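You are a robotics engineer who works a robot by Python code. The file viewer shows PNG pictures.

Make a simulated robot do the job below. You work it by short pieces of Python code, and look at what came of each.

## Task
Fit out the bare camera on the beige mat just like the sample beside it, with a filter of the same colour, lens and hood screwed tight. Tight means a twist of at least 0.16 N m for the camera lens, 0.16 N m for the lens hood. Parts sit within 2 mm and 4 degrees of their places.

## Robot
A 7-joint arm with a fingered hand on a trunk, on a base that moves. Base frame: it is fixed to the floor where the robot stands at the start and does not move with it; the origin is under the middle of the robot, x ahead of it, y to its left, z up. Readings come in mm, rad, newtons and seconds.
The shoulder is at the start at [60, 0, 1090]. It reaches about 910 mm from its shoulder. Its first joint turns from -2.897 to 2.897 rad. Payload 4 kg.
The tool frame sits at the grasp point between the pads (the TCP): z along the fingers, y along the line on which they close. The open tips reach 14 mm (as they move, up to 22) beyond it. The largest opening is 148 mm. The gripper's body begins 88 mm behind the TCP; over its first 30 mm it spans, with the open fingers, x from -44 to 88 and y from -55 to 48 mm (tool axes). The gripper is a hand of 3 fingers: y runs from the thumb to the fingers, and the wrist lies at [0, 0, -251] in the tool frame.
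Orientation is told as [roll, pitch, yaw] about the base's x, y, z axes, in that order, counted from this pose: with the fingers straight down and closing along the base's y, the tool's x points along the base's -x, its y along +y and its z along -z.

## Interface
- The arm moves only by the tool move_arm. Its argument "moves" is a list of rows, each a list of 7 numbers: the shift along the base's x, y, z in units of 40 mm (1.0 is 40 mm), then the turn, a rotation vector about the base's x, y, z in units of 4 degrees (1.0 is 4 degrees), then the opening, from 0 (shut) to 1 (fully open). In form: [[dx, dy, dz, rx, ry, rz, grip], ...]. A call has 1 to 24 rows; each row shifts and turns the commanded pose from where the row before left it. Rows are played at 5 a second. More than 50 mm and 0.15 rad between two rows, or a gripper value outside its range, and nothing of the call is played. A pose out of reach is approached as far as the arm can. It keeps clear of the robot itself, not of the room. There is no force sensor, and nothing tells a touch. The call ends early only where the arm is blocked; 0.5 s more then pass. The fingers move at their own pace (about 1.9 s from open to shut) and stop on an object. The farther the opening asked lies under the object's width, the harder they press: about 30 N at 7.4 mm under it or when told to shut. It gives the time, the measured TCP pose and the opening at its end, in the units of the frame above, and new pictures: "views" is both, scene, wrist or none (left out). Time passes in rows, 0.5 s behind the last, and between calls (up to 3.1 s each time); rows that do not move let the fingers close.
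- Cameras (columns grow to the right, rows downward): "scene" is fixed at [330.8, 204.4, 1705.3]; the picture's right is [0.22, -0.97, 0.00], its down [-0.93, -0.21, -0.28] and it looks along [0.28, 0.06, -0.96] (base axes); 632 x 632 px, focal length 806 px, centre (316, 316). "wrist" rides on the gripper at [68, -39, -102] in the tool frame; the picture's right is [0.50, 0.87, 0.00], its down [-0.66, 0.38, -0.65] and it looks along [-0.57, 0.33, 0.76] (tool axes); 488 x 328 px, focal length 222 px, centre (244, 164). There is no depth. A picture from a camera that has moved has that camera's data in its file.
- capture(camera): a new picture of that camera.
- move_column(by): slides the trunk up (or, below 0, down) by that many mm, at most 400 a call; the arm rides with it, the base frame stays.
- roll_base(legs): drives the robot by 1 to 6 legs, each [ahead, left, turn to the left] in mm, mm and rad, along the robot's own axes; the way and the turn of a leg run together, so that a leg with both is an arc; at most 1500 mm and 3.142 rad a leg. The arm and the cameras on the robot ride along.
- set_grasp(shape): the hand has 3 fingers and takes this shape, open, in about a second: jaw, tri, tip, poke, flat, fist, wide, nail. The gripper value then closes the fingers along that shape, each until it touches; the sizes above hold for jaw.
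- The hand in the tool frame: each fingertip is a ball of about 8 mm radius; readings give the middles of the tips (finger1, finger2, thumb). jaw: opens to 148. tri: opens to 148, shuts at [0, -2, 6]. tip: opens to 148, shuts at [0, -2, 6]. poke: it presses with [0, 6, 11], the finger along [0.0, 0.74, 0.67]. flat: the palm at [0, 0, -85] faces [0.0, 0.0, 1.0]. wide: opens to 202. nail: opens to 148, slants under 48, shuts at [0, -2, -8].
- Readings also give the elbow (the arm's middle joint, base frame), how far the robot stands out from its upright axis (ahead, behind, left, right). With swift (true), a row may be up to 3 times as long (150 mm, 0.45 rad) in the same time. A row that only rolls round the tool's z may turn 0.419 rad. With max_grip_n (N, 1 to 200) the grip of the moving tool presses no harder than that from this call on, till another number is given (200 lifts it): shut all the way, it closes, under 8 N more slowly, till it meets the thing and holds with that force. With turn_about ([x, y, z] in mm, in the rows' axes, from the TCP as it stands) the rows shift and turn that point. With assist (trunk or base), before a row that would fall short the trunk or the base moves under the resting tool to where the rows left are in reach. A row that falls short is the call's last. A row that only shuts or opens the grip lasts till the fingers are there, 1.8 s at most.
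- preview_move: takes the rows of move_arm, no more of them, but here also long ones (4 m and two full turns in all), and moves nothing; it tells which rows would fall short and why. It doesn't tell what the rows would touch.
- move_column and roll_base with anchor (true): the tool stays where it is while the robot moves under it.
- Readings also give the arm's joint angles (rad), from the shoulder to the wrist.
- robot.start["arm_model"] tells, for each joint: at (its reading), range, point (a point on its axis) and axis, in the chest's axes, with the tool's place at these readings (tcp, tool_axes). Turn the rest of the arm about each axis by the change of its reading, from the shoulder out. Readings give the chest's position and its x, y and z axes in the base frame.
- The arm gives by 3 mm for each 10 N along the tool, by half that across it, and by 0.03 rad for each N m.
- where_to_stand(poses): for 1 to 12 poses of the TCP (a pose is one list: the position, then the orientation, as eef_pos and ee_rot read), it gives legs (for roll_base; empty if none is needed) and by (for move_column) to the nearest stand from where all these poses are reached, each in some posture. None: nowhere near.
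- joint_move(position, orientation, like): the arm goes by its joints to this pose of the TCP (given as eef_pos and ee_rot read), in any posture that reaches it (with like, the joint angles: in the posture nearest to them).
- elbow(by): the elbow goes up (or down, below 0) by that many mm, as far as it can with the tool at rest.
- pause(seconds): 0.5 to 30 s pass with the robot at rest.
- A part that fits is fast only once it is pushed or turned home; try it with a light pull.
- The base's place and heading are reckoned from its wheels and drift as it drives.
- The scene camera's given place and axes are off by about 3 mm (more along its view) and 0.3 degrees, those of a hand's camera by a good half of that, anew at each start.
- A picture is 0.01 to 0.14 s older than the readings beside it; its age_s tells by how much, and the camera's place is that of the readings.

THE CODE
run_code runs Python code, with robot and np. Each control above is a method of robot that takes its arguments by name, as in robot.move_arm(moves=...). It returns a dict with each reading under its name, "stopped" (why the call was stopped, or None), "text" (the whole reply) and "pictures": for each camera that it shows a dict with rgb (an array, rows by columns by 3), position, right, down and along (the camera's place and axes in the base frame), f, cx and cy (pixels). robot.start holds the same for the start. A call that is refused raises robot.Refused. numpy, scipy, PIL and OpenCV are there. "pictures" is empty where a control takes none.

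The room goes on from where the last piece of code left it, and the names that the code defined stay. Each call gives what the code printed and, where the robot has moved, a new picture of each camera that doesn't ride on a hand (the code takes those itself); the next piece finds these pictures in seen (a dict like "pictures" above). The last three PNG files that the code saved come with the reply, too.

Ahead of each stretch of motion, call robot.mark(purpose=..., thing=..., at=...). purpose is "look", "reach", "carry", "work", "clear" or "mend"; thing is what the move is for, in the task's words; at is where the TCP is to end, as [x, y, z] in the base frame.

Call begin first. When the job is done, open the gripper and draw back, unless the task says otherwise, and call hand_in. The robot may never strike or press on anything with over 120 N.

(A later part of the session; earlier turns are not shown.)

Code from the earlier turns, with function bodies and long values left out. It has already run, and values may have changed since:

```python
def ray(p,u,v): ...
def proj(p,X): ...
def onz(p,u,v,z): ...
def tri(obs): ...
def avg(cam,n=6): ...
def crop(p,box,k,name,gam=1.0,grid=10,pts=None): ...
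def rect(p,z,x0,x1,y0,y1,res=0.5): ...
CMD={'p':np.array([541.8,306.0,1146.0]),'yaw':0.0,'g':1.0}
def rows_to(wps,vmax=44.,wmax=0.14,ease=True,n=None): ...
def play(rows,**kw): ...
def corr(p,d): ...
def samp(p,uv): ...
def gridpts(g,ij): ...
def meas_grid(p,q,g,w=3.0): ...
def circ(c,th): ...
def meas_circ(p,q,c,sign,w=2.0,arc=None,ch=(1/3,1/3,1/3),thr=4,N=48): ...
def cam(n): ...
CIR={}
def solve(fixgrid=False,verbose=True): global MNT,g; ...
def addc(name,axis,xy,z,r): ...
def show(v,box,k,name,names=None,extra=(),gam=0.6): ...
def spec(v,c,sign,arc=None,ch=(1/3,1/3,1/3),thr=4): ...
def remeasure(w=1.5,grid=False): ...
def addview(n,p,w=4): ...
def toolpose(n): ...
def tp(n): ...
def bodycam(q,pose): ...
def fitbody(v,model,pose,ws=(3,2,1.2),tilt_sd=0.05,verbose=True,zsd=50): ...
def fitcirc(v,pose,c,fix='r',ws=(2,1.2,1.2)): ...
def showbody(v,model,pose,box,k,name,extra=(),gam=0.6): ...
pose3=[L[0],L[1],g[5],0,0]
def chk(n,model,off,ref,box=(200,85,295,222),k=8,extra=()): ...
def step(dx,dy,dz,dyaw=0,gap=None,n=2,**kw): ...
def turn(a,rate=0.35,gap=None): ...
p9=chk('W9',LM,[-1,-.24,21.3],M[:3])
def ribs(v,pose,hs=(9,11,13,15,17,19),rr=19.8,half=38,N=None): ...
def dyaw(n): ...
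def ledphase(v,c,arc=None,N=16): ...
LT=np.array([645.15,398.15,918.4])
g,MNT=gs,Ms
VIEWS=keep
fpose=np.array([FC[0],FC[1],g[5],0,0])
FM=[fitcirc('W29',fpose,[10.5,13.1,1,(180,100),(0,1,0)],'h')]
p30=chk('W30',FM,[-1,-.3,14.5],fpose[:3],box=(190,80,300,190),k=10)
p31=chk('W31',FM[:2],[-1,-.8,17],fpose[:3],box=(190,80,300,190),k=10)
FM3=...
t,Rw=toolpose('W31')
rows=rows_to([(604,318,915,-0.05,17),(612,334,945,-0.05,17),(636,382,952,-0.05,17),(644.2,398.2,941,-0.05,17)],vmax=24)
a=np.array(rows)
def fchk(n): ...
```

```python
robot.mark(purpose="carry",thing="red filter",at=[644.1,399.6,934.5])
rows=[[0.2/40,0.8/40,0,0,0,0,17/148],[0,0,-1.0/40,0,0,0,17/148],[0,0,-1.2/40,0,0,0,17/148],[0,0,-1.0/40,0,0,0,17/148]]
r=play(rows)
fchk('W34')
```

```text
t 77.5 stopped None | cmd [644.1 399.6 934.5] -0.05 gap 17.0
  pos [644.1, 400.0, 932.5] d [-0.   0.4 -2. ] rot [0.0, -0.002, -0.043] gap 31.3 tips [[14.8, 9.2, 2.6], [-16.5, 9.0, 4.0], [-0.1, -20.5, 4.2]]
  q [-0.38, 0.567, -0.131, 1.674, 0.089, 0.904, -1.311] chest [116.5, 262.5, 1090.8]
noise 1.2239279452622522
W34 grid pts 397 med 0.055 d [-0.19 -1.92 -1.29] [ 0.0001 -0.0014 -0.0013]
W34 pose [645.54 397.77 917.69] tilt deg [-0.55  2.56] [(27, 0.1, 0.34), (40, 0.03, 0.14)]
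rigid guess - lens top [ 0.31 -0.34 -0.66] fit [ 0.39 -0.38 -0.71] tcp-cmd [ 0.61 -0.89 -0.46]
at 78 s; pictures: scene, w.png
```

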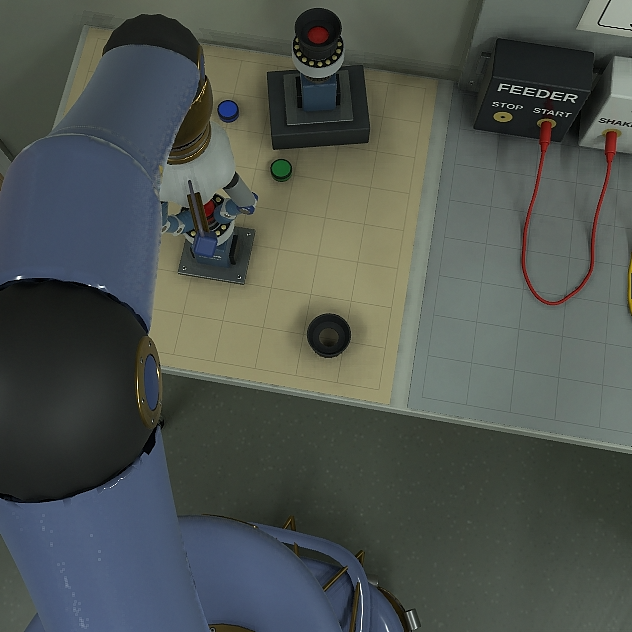

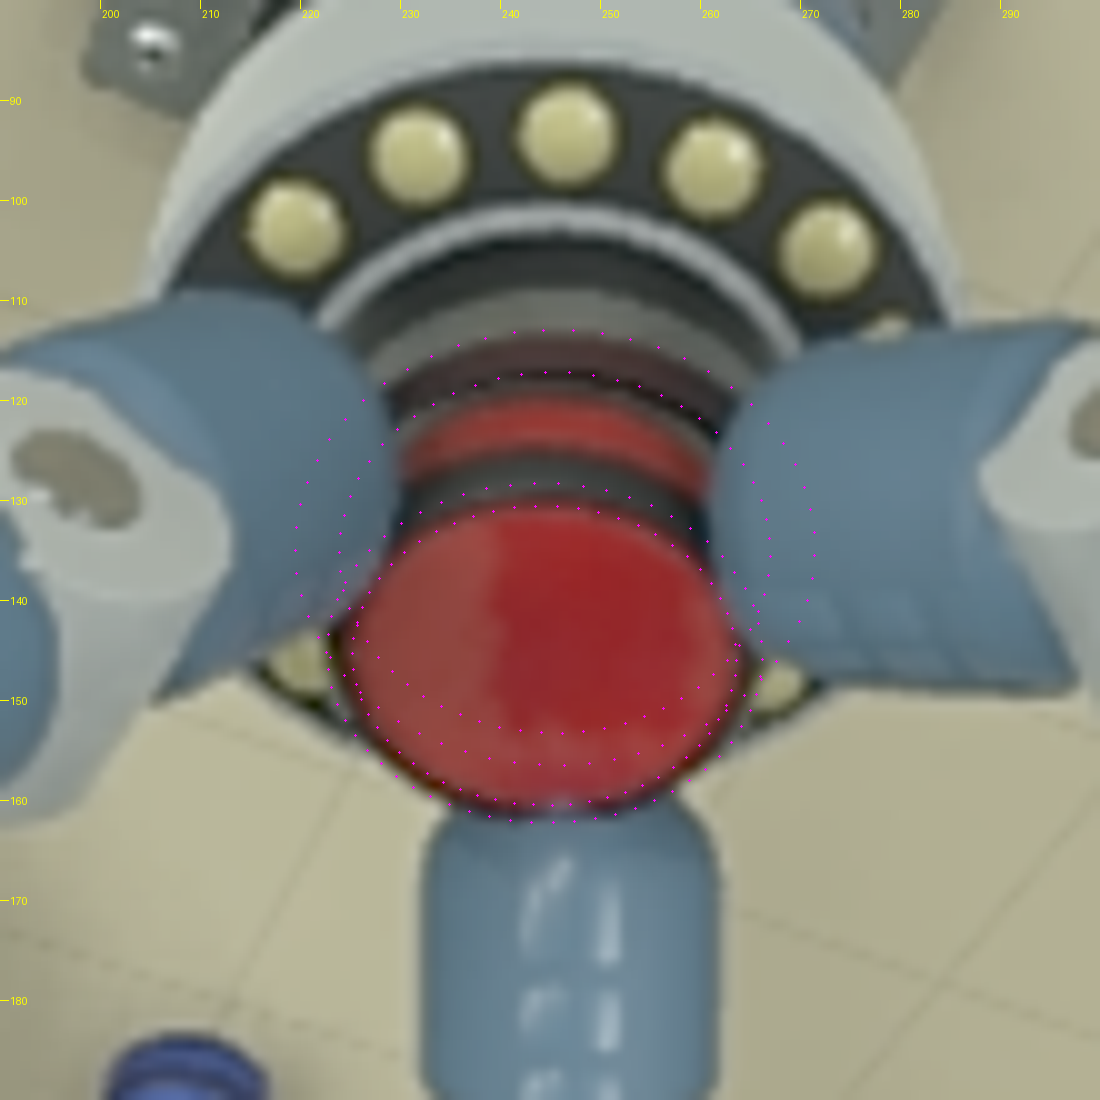

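```python
r=step(-0.7,0.5,-0.3,n=2)
fchk('W35')
for v in ('W33','W34','W35'):
    print(v,np.round(VIEWS[v]['p']['rgb'][111:126,243:247].mean((1,2))))
```

```text
t 78.1 stopped None | cmd [643.4 400.1 934.2] -0.05 gap 17.0
  pos [643.9, 401.6, 932.9] d [ 0.5  1.5 -1.3] rot [0.0, -0.002, -0.043] gap 31.3 tips [[13.7, 9.7, 2.8], [-16.5, 9.0, 4.0], [-0.1, -20.5, 4.2]]
  q [-0.382, 0.565, -0.131, 1.677, 0.089, 0.902, -1.309] chest [116.6, 262.4, 1090.7]
noise 1.168633679059663
W35 grid pts 405 med 0.058 d [-0.11  0.1  -1.03] [ 0.0007  0.0003 -0.0016]
W35 pose [645.05 398.1  917.21] tilt deg [-0.06  3.55] [(28, 0.18, 0.34), (40, 0.06, 0.14)]
rigid guess - lens top [-0.53  0.21 -1.13] fit [-0.1  -0.05 -1.19] tcp-cmd [ 0.48 -0.85 -0.63]
W33 [56. 57. 27. 18. 20. 17. 19. 33. 39. 53. 54. 54. 50. 33. 25.]
W34 [58. 58. 38. 25. 26. 24. 12. 26. 28. 39. 46. 48. 51. 36. 24.]
W35 [58. 59. 60. 39. 26. 24. 24. 25. 26. 32. 48. 48. 51. 51. 34.]
at 78 s; pictures: scene, w.png
```

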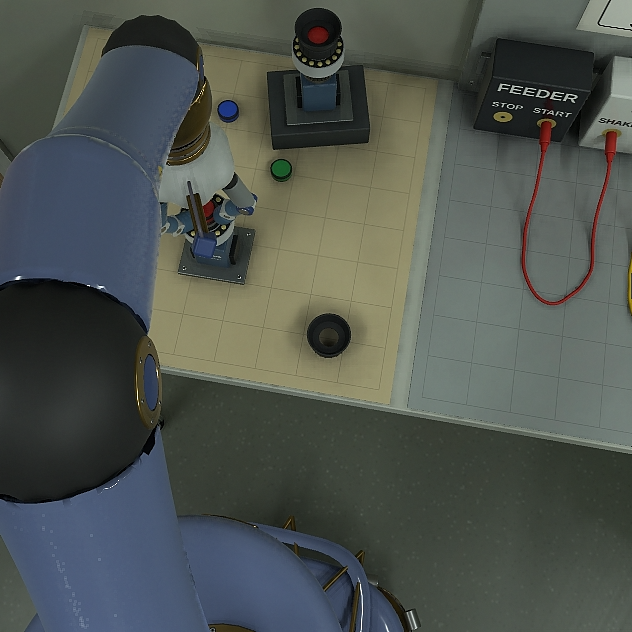

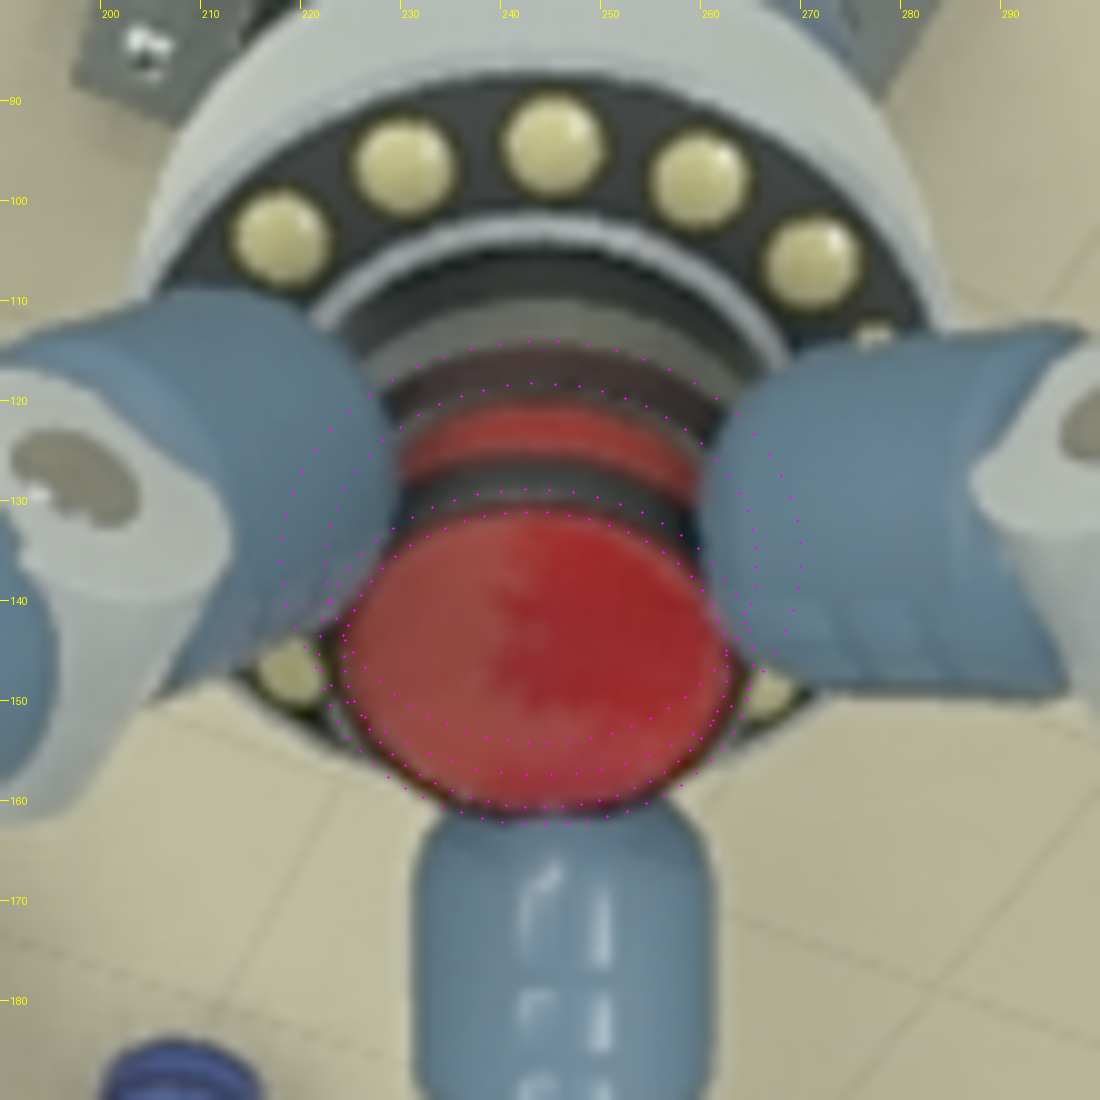

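```python
robot.mark(purpose="clear",thing="red filter",at=[643.4,400.1,934.2])
r=play([[0,0,0,0,0,0,44/148]])
p=avg('wrist',8);addview('W36',p);tp('W36')
a=fitbody('W36',FM[:2],[645.15,398.15,912.5,0,0],tilt_sd=0.05);print(a[:3]-LT)
showbody('W36',FM[:2],a,(190,80,300,190),12,'w.png',[[*LT,13.67],[*LT,16.46]])
```

```text
t 79.5 stopped None | cmd [643.4 400.1 934.2] -0.05 gap 44.0
  pos [643.6, 401.7, 931.3] d [ 0.2  1.6 -2.9] rot [0.0, -0.002, -0.043] gap 43.8 tips [[24.7, 13.8, 5.6], [-25.3, 13.9, 5.4], [-0.4, -30.3, 5.6]]
  q [-0.384, 0.565, -0.131, 1.679, 0.089, 0.901, -1.307] chest [116.5, 262.5, 1090.7]
noise 1.3963647076956174
W36 grid pts 415 med 0.055 d [ 0.34 -0.75 -1.27] [-0.0012 -0.0002  0.0001]
W36 tcp [643.51 399.56 932.75] z axis [ 0.0016 -0.0009 -1.    ] yaw -0.0438
W36 pose [645.48 398.2  913.23] tilt deg [-0.77  1.42] [(33, -0.02, 0.62), (72, -0.01, 0.14)]
[ 0.32667744  0.05162593 -5.16801362]
at 79 s; pictures: scene, w.png
```

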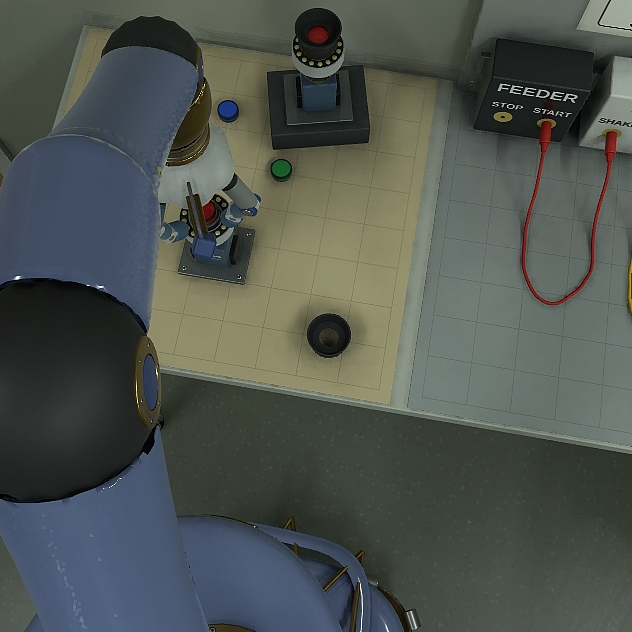

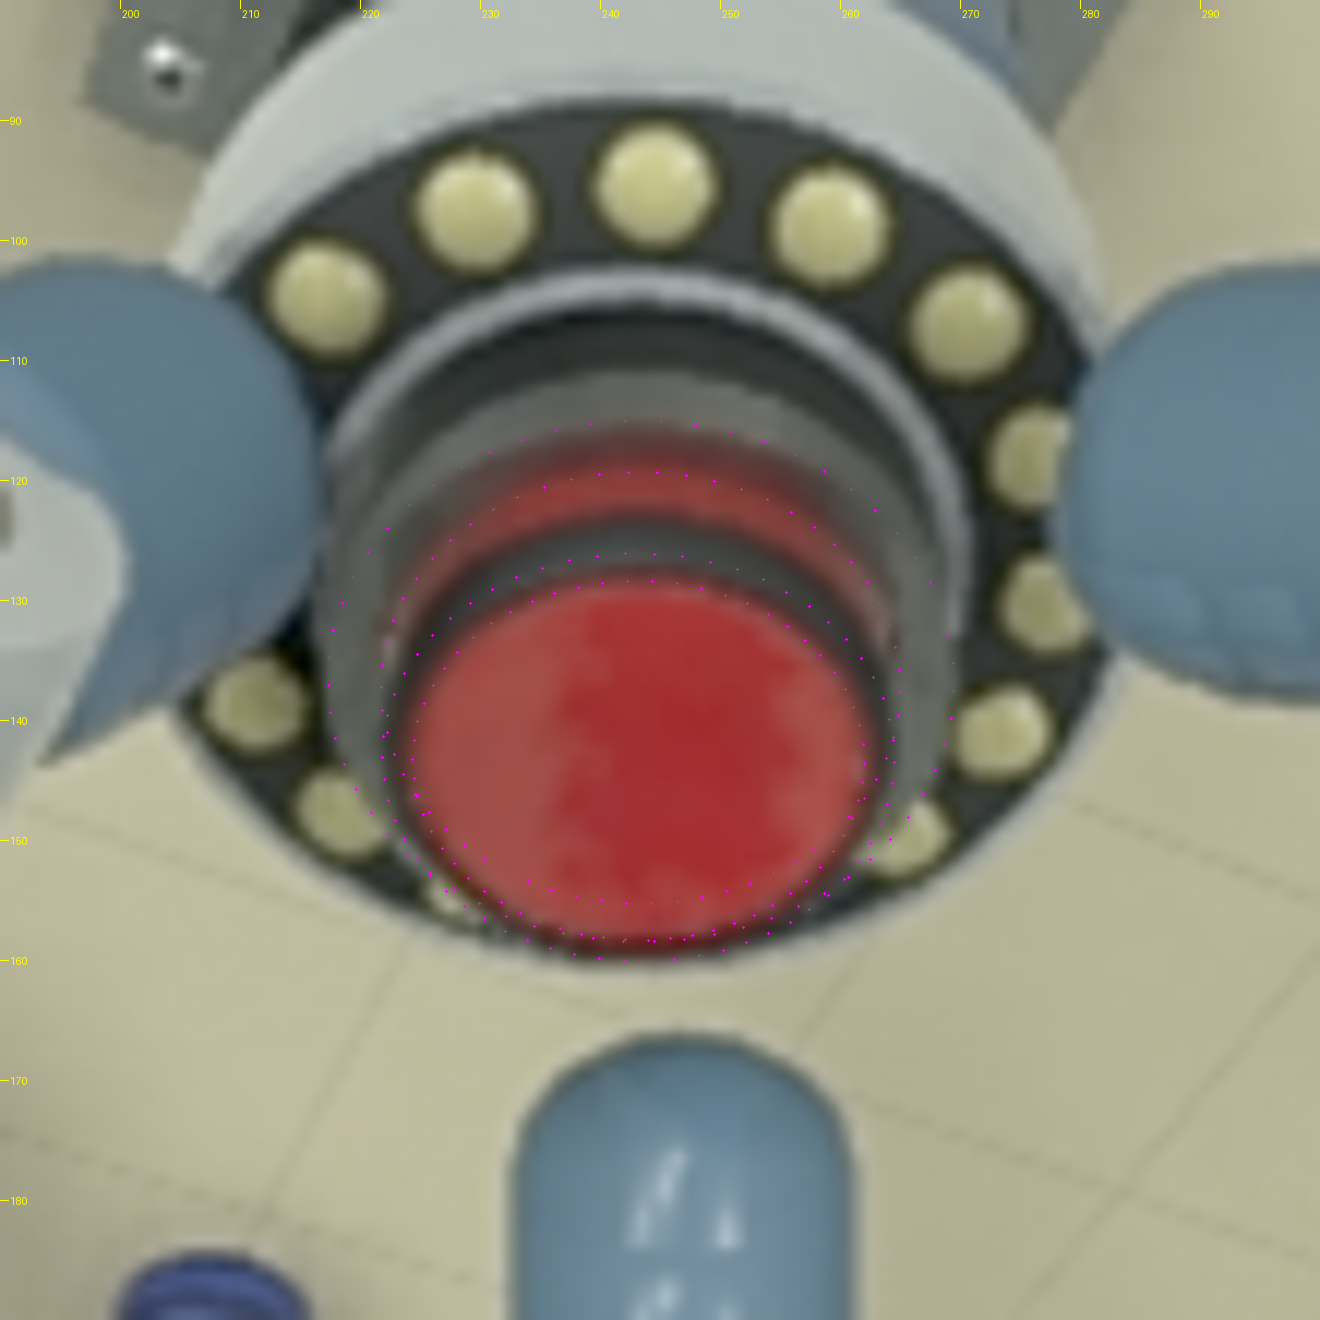

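```python
for v,ps in (('W3',pose3),('W9',p9),('W28',[645.15,398.15,864.55,0,0])):
    fitcirc(v,ps,[48.3,13.67,-1,(180,50)],'r',ws=(2.5,1.5,1.2))
crop(VIEWS['W9']['p'],(210,165,285,222),16,'a.png',0.45)
HC=CIR['hood_out']['c'];hpose=np.array([HC[0],HC[1],g[5],0,0])
hm=[[26.6,25],[15.4,11],[16.1,18.5],[0,20.3],[14,20.3]]
showbody('W9',hm,hpose,(5,85,105,165),13,'b.png',gam=0.45)
showbody('W3',hm,hpose,(428,120,488,215),12,'c.png',gam=0.45)
```

```text
circle [46.74 13.67] 18 0.23
circle [46.81 13.67] 19 0.26
circle [46.29 13.67] 19 0.23
at 79 s; pictures: a.png, b.png, c.png
```

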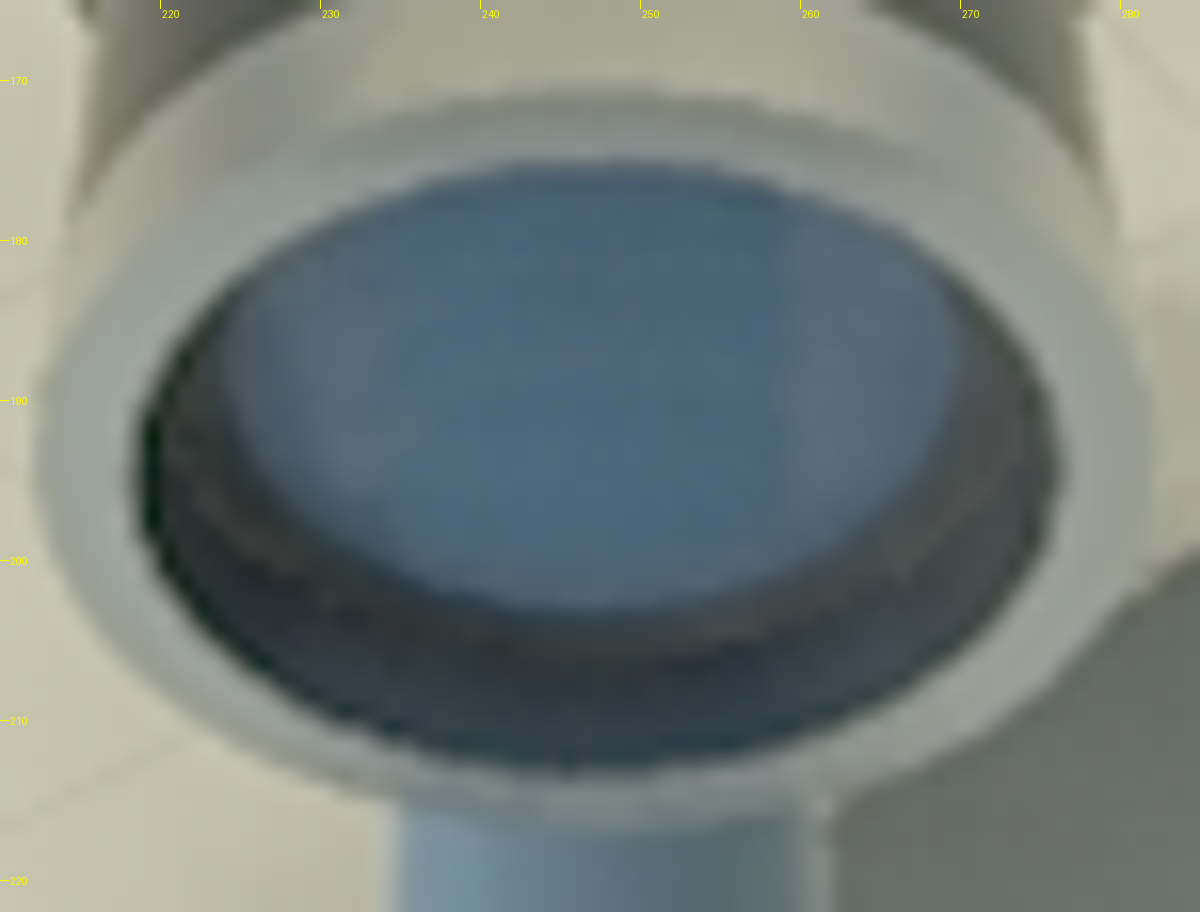

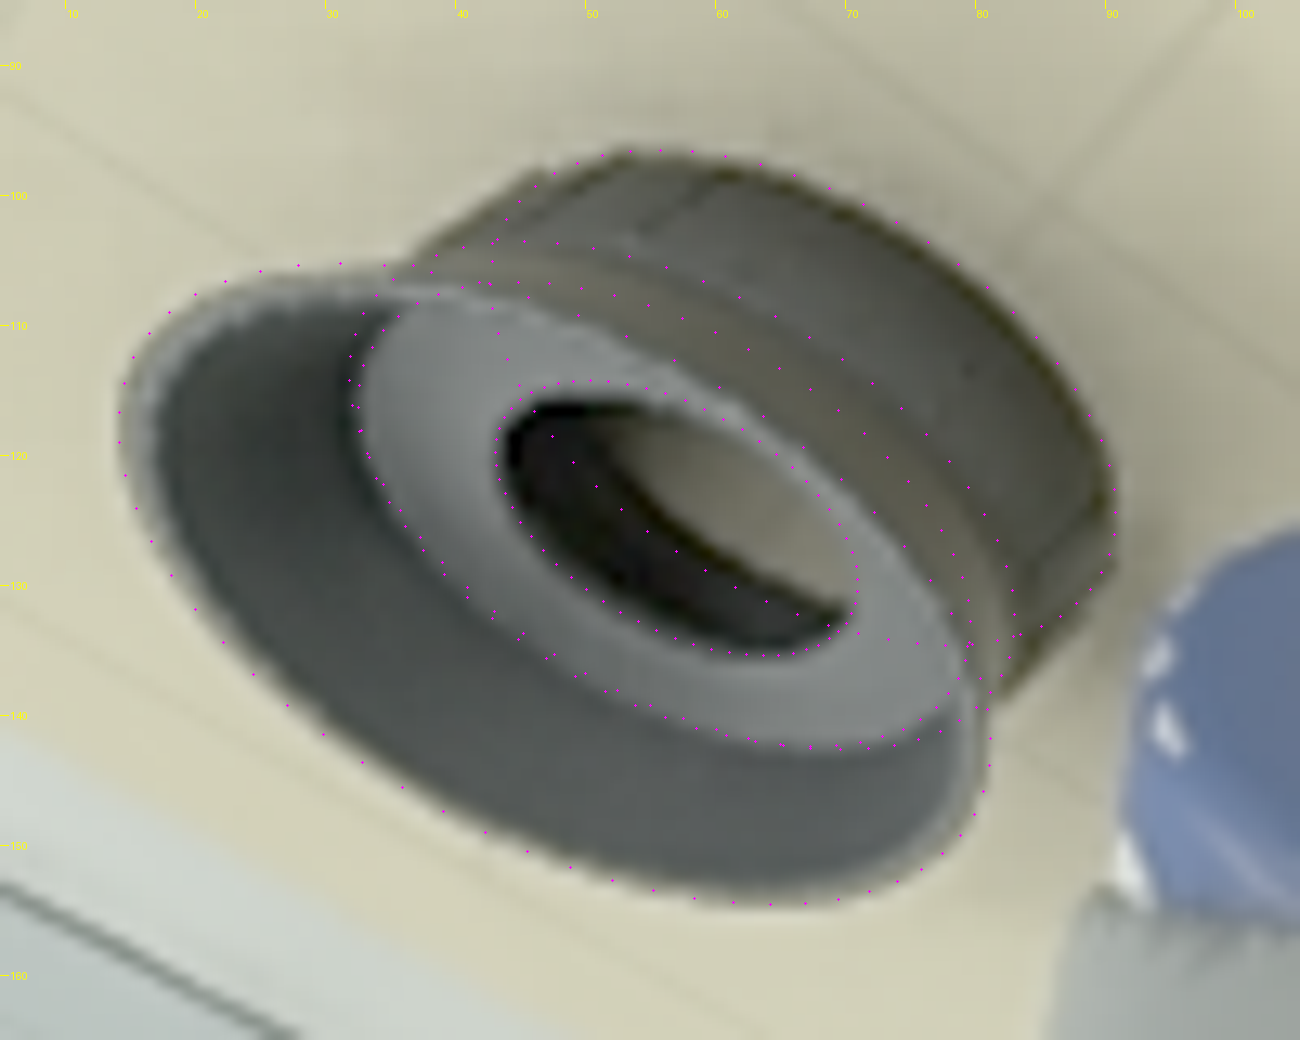

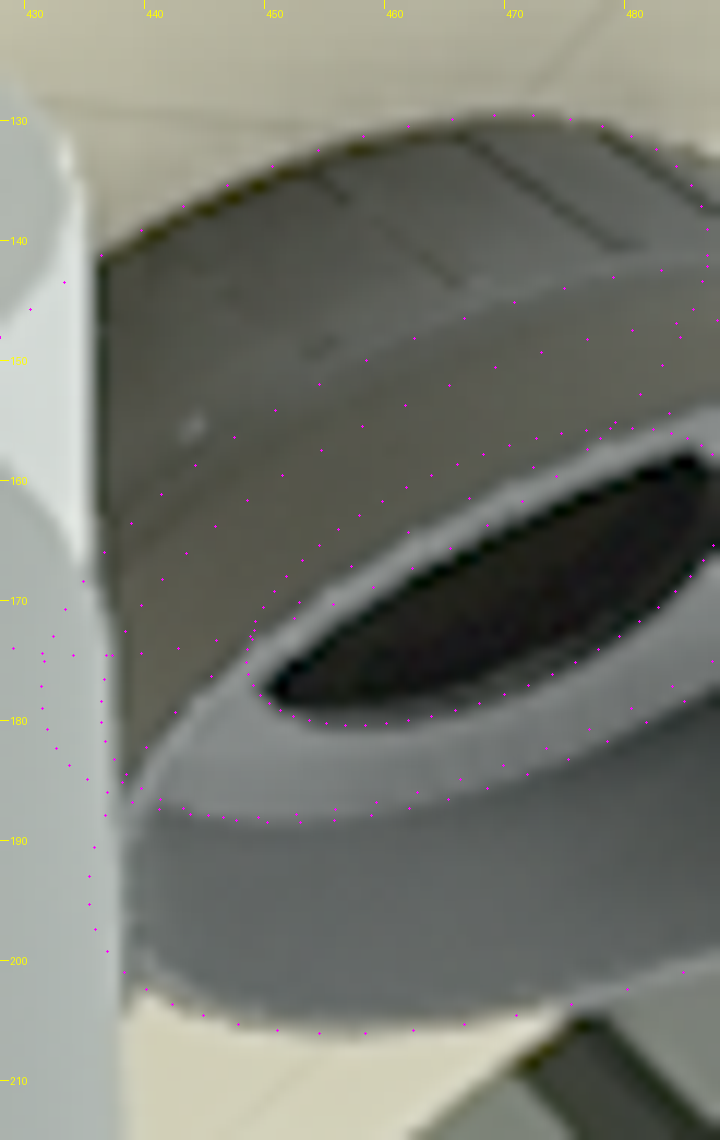

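```python
robot.mark(purpose="reach",thing="lens hood",at=[565.5,245,820])
rows=rows_to([(643,399,955,0.05,48),(625,360,965,0.35,58),(578,265,915,0.95,68),(566,245.5,865,1.17,68),(565.5,245,820,1.2,68)],vmax=38)
print(len(rows),robot.preview_move(moves=rows)['text'])
a=np.array(rows);print(np.round(np.c_[CMD['p']+np.cumsum(a[:,:3],0)*40,CMD['yaw']+np.radians(np.cumsum(a[:,5])*4),a[:,6]*148],2))
r=play(rows)
p=avg('wrist',8);addview('W37',p);tp('W37')
showbody('W37',hm,hpose,(180,85,315,215),10,'w.png',gam=0.45)
t,Rw=toolpose('W37');print('hood in tool',Rw.T@(hpose[:3]-t))
```

```text
12 every row is in reach
fingertips at the last pose, as now bent (base frame): [[543.0, 228.0, 812.0], [562.0, 274.0, 812.0], [594.0, 235.0, 812.0]]
[[643.21 399.58 944.09  -0.    45.9 ]
 [640.03 392.57 956.65   0.1   49.65]
 [631.88 374.91 961.18   0.24  54.18]
 [623.34 356.65 963.24   0.37  58.35]
 [612.7  335.14 951.91   0.51  60.62]
 [602.06 313.62 940.59   0.64  62.88]
 [591.41 292.11 929.27   0.78  65.15]
 [580.77 270.6  917.95   0.91  67.41]
 [572.52 256.09 892.16   1.05  68.  ]
 [565.95 245.45 860.56   1.17  68.  ]
 [565.64 245.14 832.91   1.19  68.  ]
 [565.5  245.   820.     1.2   68.  ]]
t 82.3 stopped None | cmd [565.5 245.  820. ] 1.2 gap 68.0
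  pos [564.4, 246.2, 821.7] d [-1.1  1.2  1.7] rot [0.006, 0.0, 1.207] gap 67.1 tips [[36.5, 20.6, 5.5], [-35.5, 20.1, 6.6], [0.1, -41.0, 5.6]]
  q [0.112, 0.597, 0.072, 2.103, -0.089, 0.45, -2.745] chest [116.3, 262.5, 1090.5]
noise 4.093309067263517
W37 grid pts 229 med 0.065 d [-0.66  0.43  0.11] [-0.0005  0.0013 -0.0014]
W37 tcp [566.12 243.63 821.42] z axis [-0.0046  0.0021 -1.    ] yaw 1.2062
hood in tool [-1.5825122  -0.45603541 22.02551693]
at 82 s; pictures: scene, w.png
```

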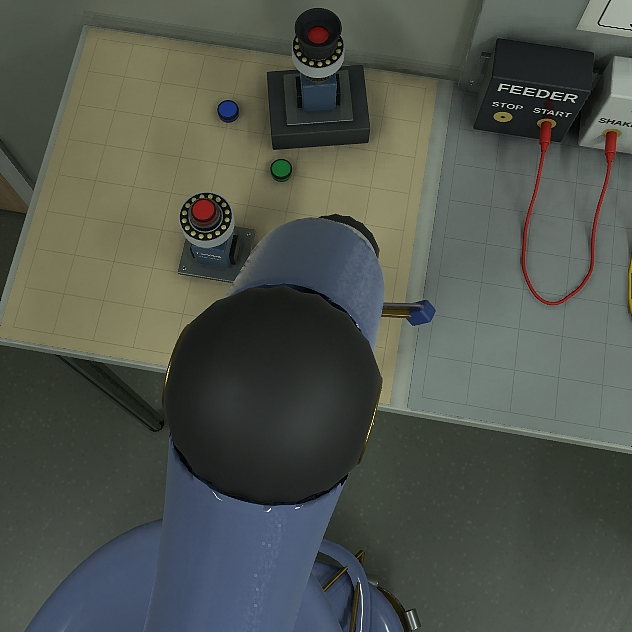

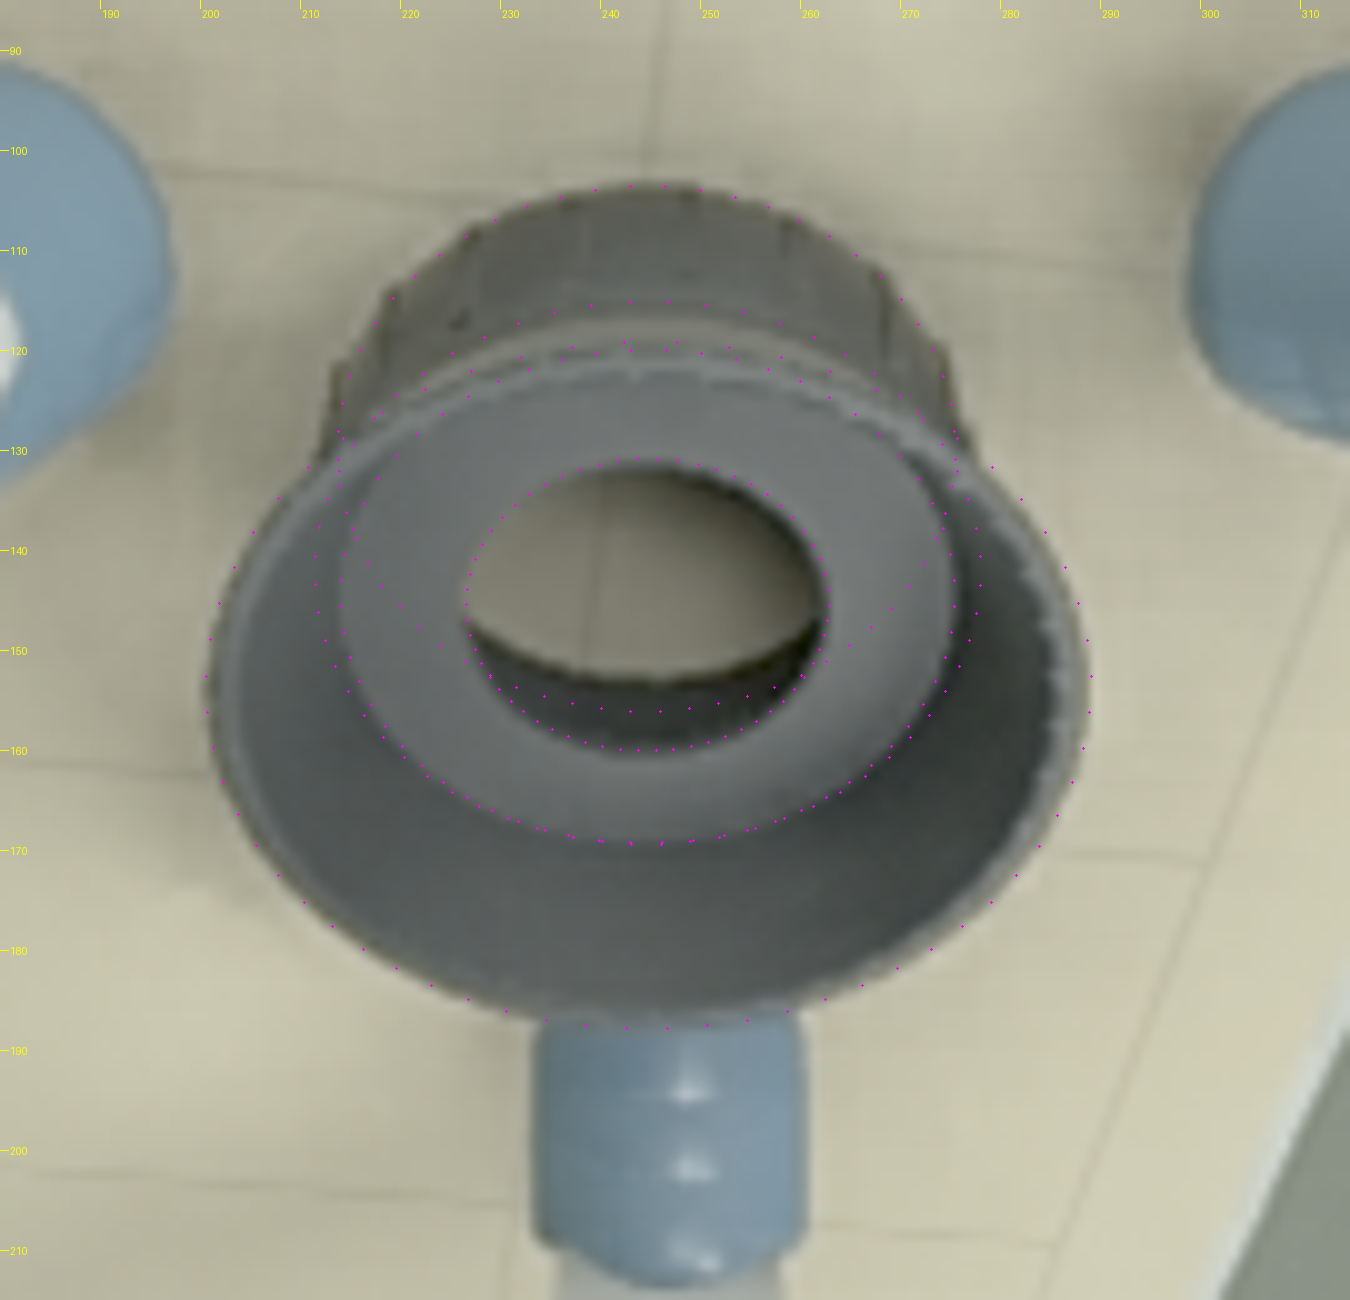

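```python
HM=[fitcirc('W37',hpose,[26.6,25,1,[(120,35),(-120,35)]],'h'),
    fitcirc('W37',hpose,[16.1,18.5,-1,(180,95)],'h'),
    fitcirc('W37',hpose,[15.4,11,1,(180,65)],'h'),
    fitcirc('W37',hpose,[0,20.3,1,(0,38)],'h'),
    fitcirc('W37',hpose,[26.6,23.5,1,(180,110)],'h')]
fitcirc('W37',hpose,[0,17,-1,(180,45)],'h')
fitbody('W37',HM,hpose)
rows=rows_to([(565.7,245.4,817.3,1.2,56)],n=2)+[[0,0,0,0,0,0,32/148]]
r=play(rows,max_grip_n=15)
p38=chk('W38',HM,[-1,-.4,19],hpose[:3],box=(180,85,315,215),k=9)
```

```text
circle [26.6 25.1] 30 0.12
circle [16.1  18.46] 39 0.15
circle [15.4  11.41] 27 0.16
circle [-0.   20.51] 15 0.12
circle [26.6  23.24] 35 0.16
circle [-0.   17.08] 18 0.08
W37 pose [567.12 245.05 799.38] tilt deg [ 0.09 -0.22] [(30, 0.02, 0.11), (39, 0.01, 0.14), (27, 0.01, 0.18), (15, -0.02, 0.12), (35, -0.02, 0.26)]
t 84.4 stopped None | cmd [565.7 245.4 817.3] 1.2 gap 32.0
  pos [567.4, 247.4, 818.6] d [1.7 2.  1.3] rot [0.004, 0.0, 1.205] gap 37.3 tips [[22.0, 11.9, 4.5], [-22.3, 11.6, 5.3], [0.4, -26.3, 5.9]]
  q [0.106, 0.607, 0.07, 2.1, -0.091, 0.442, -2.738] chest [116.5, 262.4, 1090.5]
noise 1.360638198430389
W38 grid pts 242 med 0.055 d [-1.18  0.54 -0.7 ] [ 0.0001 -0.0009 -0.0003]
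W38 tcp [567.32 245.14 817.94] z axis [-0.0027  0.0017 -1.    ] yaw 1.2046
W38 pose [567.12 245.53 800.32] tilt deg [-0.12  0.91] [(30, 0.02, 0.11), (38, 0.03, 0.13), (27, 0.03, 0.14), (15, 0.02, 0.17), (34, -0.01, 0.25)]
part-ref [0.11 0.54 0.93] in tool [-0.28  0.27 17.62] tcp-cmd [ 1.62 -0.26  0.64]
at 84 s; pictures: scene, w.png
```

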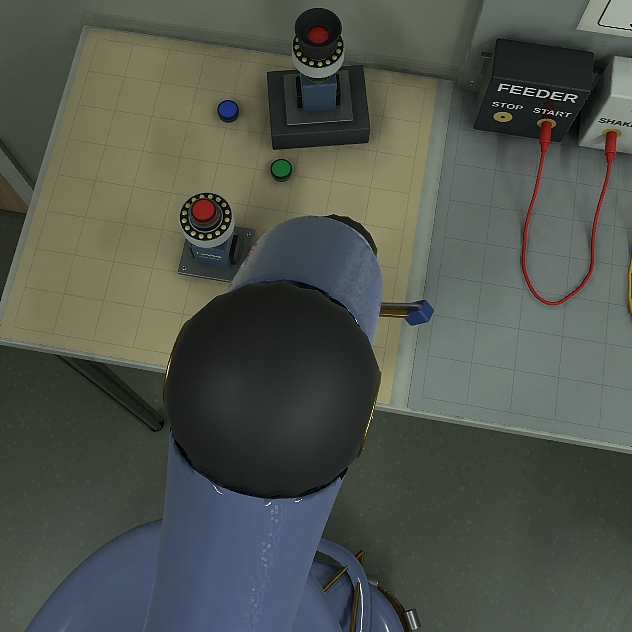

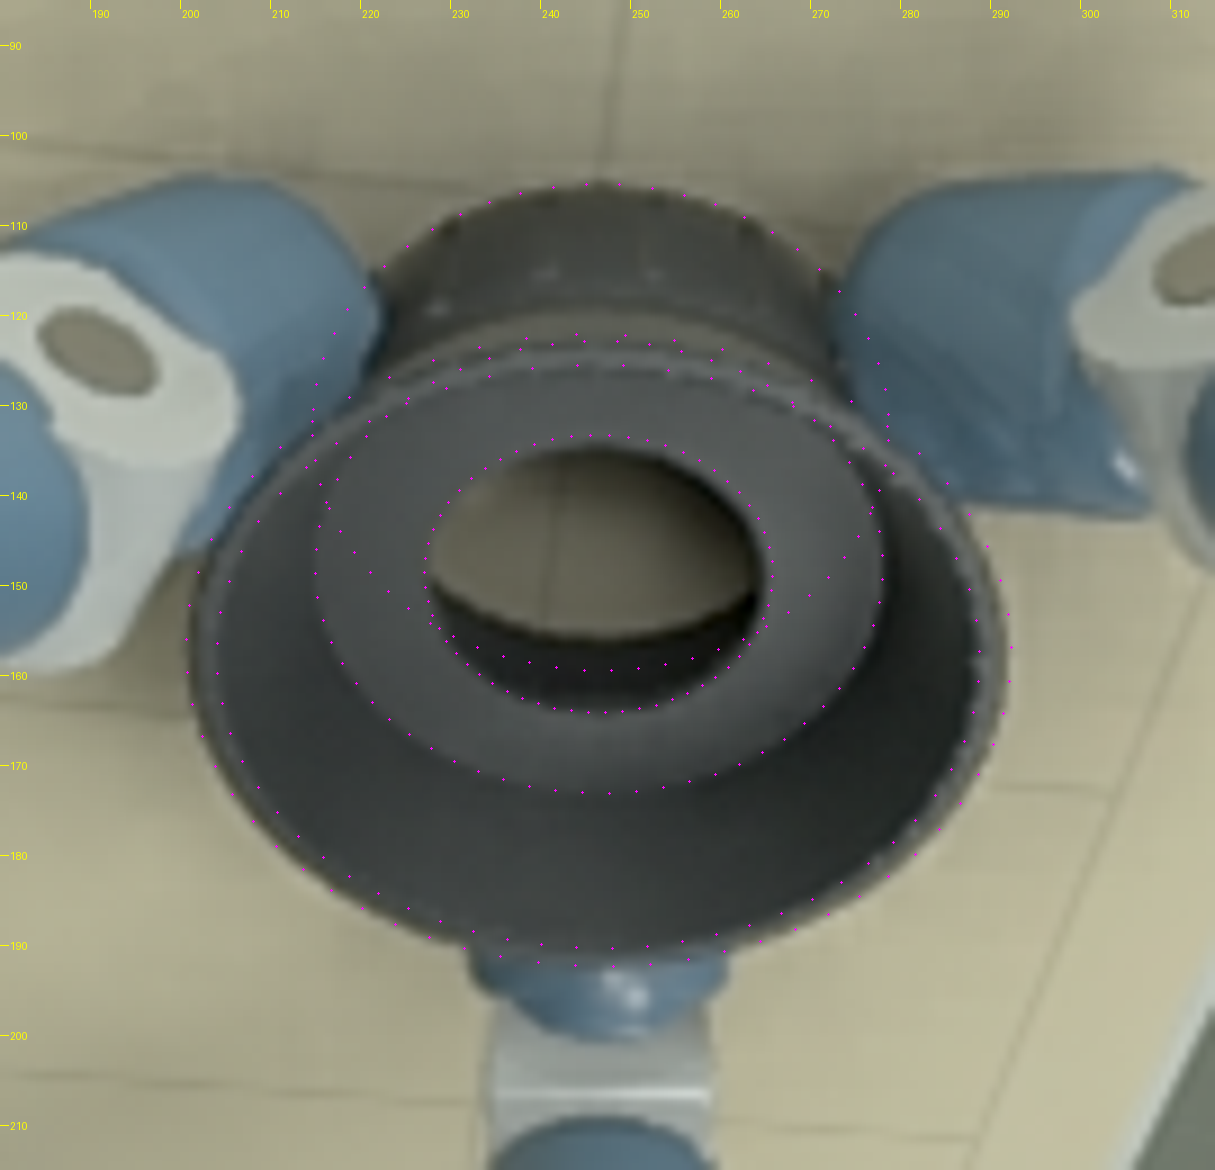

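```python
robot.mark(purpose="carry",thing="lens hood",at=[644.1,398.3,945])
rows=rows_to([(567,248,855,1.22,32),(590,292,935,1.38,32),(620,350,966,1.57,32),(641,392,962,1.72,32),(644.1,398.3,945,1.74,32)],vmax=36)
print(len(rows),robot.preview_move(moves=rows)['text'])
a=np.array(rows);print(np.round(CMD['p']+np.cumsum(a[:,:3],0)*40))
r=play(rows)
p39=chk('W39',HM,[-.3,.3,17.6],LT,box=(180,75,315,205),k=9,extra=[[*LT,16.46],[LT[0],LT[1],923.8,13.1]])
```

```text
10 every row is in reach
fingertips at the last pose, as now bent (base frame): [[637.0, 375.0, 938.0], [629.0, 419.0, 938.0], [671.0, 404.0, 937.0]]
[[566. 246. 829.]
 [567. 248. 853.]
 [575. 263. 882.]
 [583. 278. 910.]
 [591. 294. 936.]
 [605. 321. 950.]
 [619. 347. 964.]
 [633. 376. 964.]
 [642. 394. 956.]
 [644. 398. 945.]]
t 86.8 stopped None | cmd [644.1 398.3 945. ] 1.74 gap 32.0
  pos [643.5, 400.2, 944.5] d [-0.6  1.9 -0.5] rot [-0.003, 0.002, 1.744] gap 37.9 tips [[21.4, 11.7, 5.5], [-22.3, 11.6, 5.3], [-1.0, -26.4, 4.9]]
  q [-0.066, 0.56, 0.295, 1.67, -0.195, 0.937, -2.878] chest [116.5, 262.5, 1090.5]
noise 2.8102001984431872
W39 grid pts 242 med 0.052 d [-1.3  -0.89  0.38] [-0.0013 -0.0002 -0.0006]
W39 tcp [644.61 399.03 944.9 ] z axis [ 0.0036 -0.0009 -1.    ] yaw 1.7442
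W39 pose [644.32 399.44 927.6 ] tilt deg [-0.34  0.22] [(30, 0.07, 0.21), (29, -0.02, 0.3), (25, 0.07, 0.26), (5, -0.44, 0.66), (38, -0.06, 0.23)]
part-ref [-0.83  1.29  9.2 ] in tool [-0.48  0.28 17.3 ] tcp-cmd [ 0.51  0.73 -0.1 ]
at 87 s; pictures: scene, w.png
```

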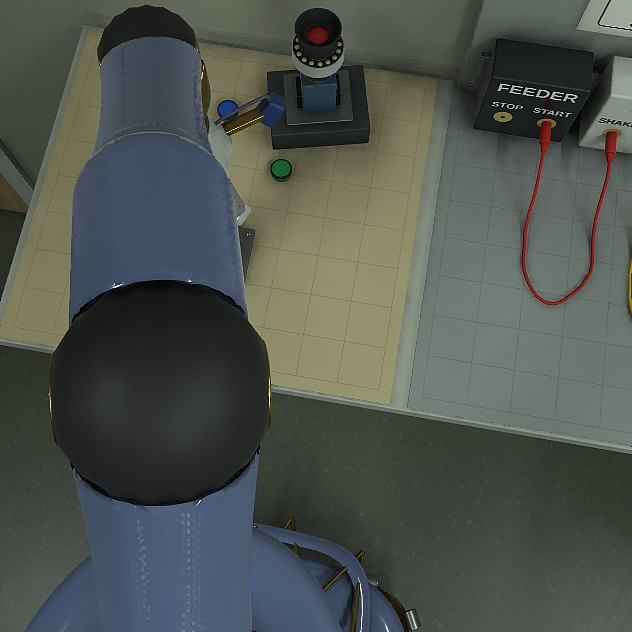

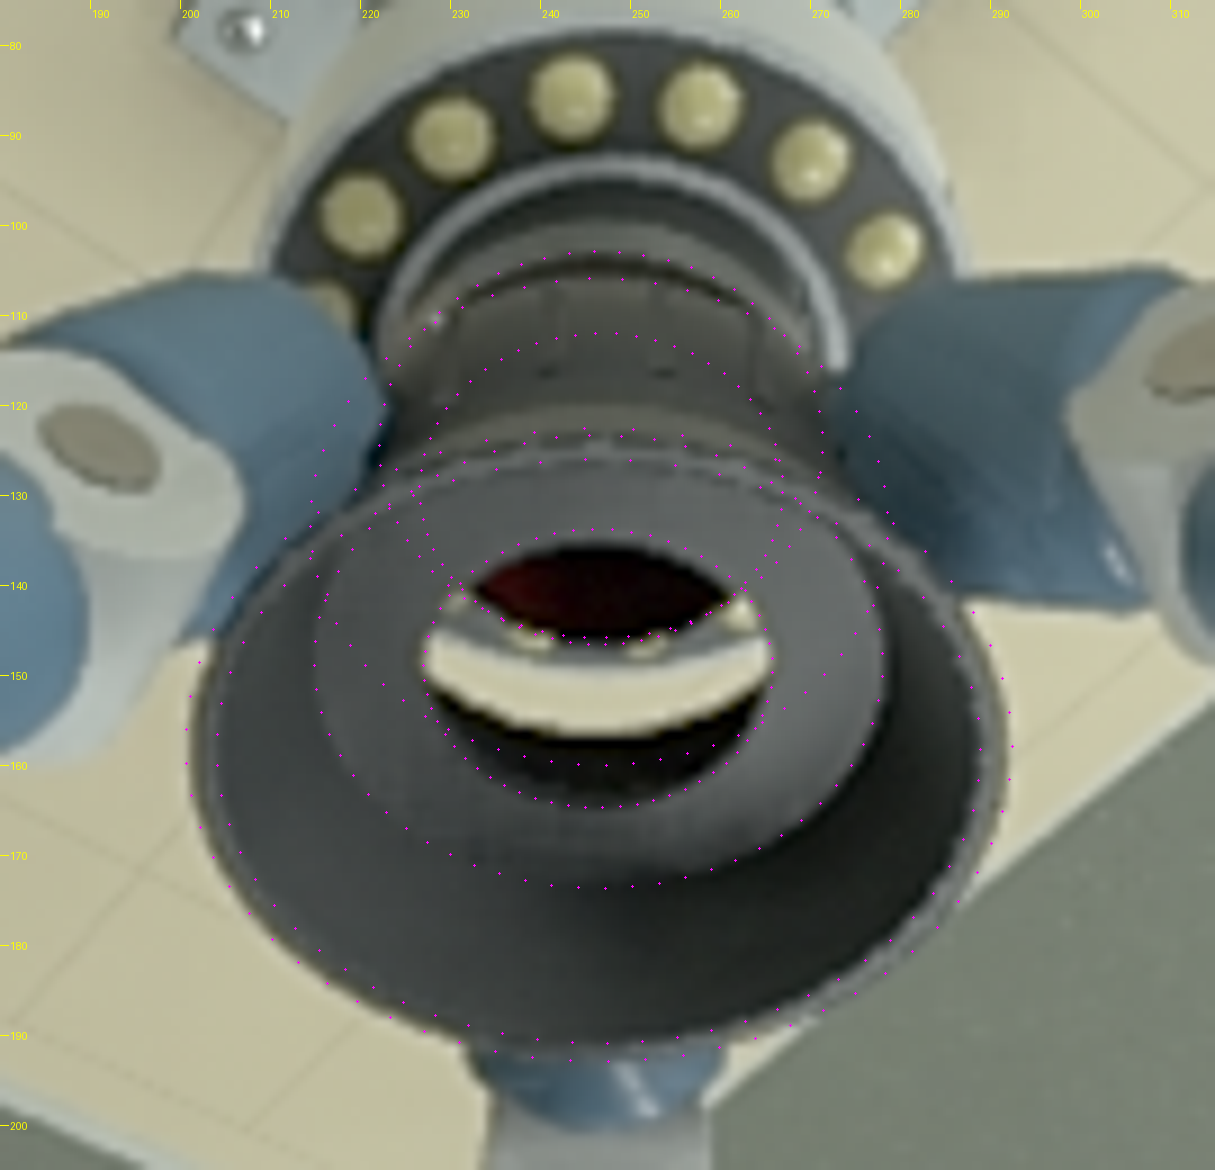

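```python
HM2=[HM[0],HM[1],HM[2],HM[4]]
robot.mark(purpose="carry",thing="lens hood",at=[644.8,397.2,937.5])
r=step(0.7,-1.1,-7.5,n=3)
p40=chk('W40',HM2,[-.4,.3,17.5],LT,box=(180,75,315,205),k=9,extra=[[*LT,16.46]])
```

```text
t 87.7 stopped None | cmd [644.8 397.2 937.5] 1.74 gap 32.0
  pos [644.9, 398.5, 935.4] d [ 0.1  1.3 -2.1] rot [-0.004, 0.002, 1.741] gap 37.9 tips [[21.4, 11.7, 5.5], [-22.3, 11.6, 5.3], [-1.0, -26.4, 4.9]]
  q [-0.066, 0.576, 0.291, 1.672, -0.201, 0.92, -2.876] chest [116.5, 262.5, 1090.5]
noise 1.1388229066776023
W40 grid pts 251 med 0.049 d [-1.68 -0.   -0.82] [-0.0004 -0.0012 -0.0015]
W40 tcp [646.31 398.09 936.74] z axis [ 0.0041  0.0004 -1.    ] yaw 1.7428
W40 pose [646.   398.6  919.37] tilt deg [-0.04  0.25] [(30, 0.06, 0.1), (29, -0.01, 0.33), (25, 0.1, 0.24), (37, -0.08, 0.19)]
part-ref [0.85 0.45 0.97] in tool [-0.57  0.28 17.36] tcp-cmd [ 1.51  0.89 -0.76]
at 88 s; pictures: scene, w.png
```

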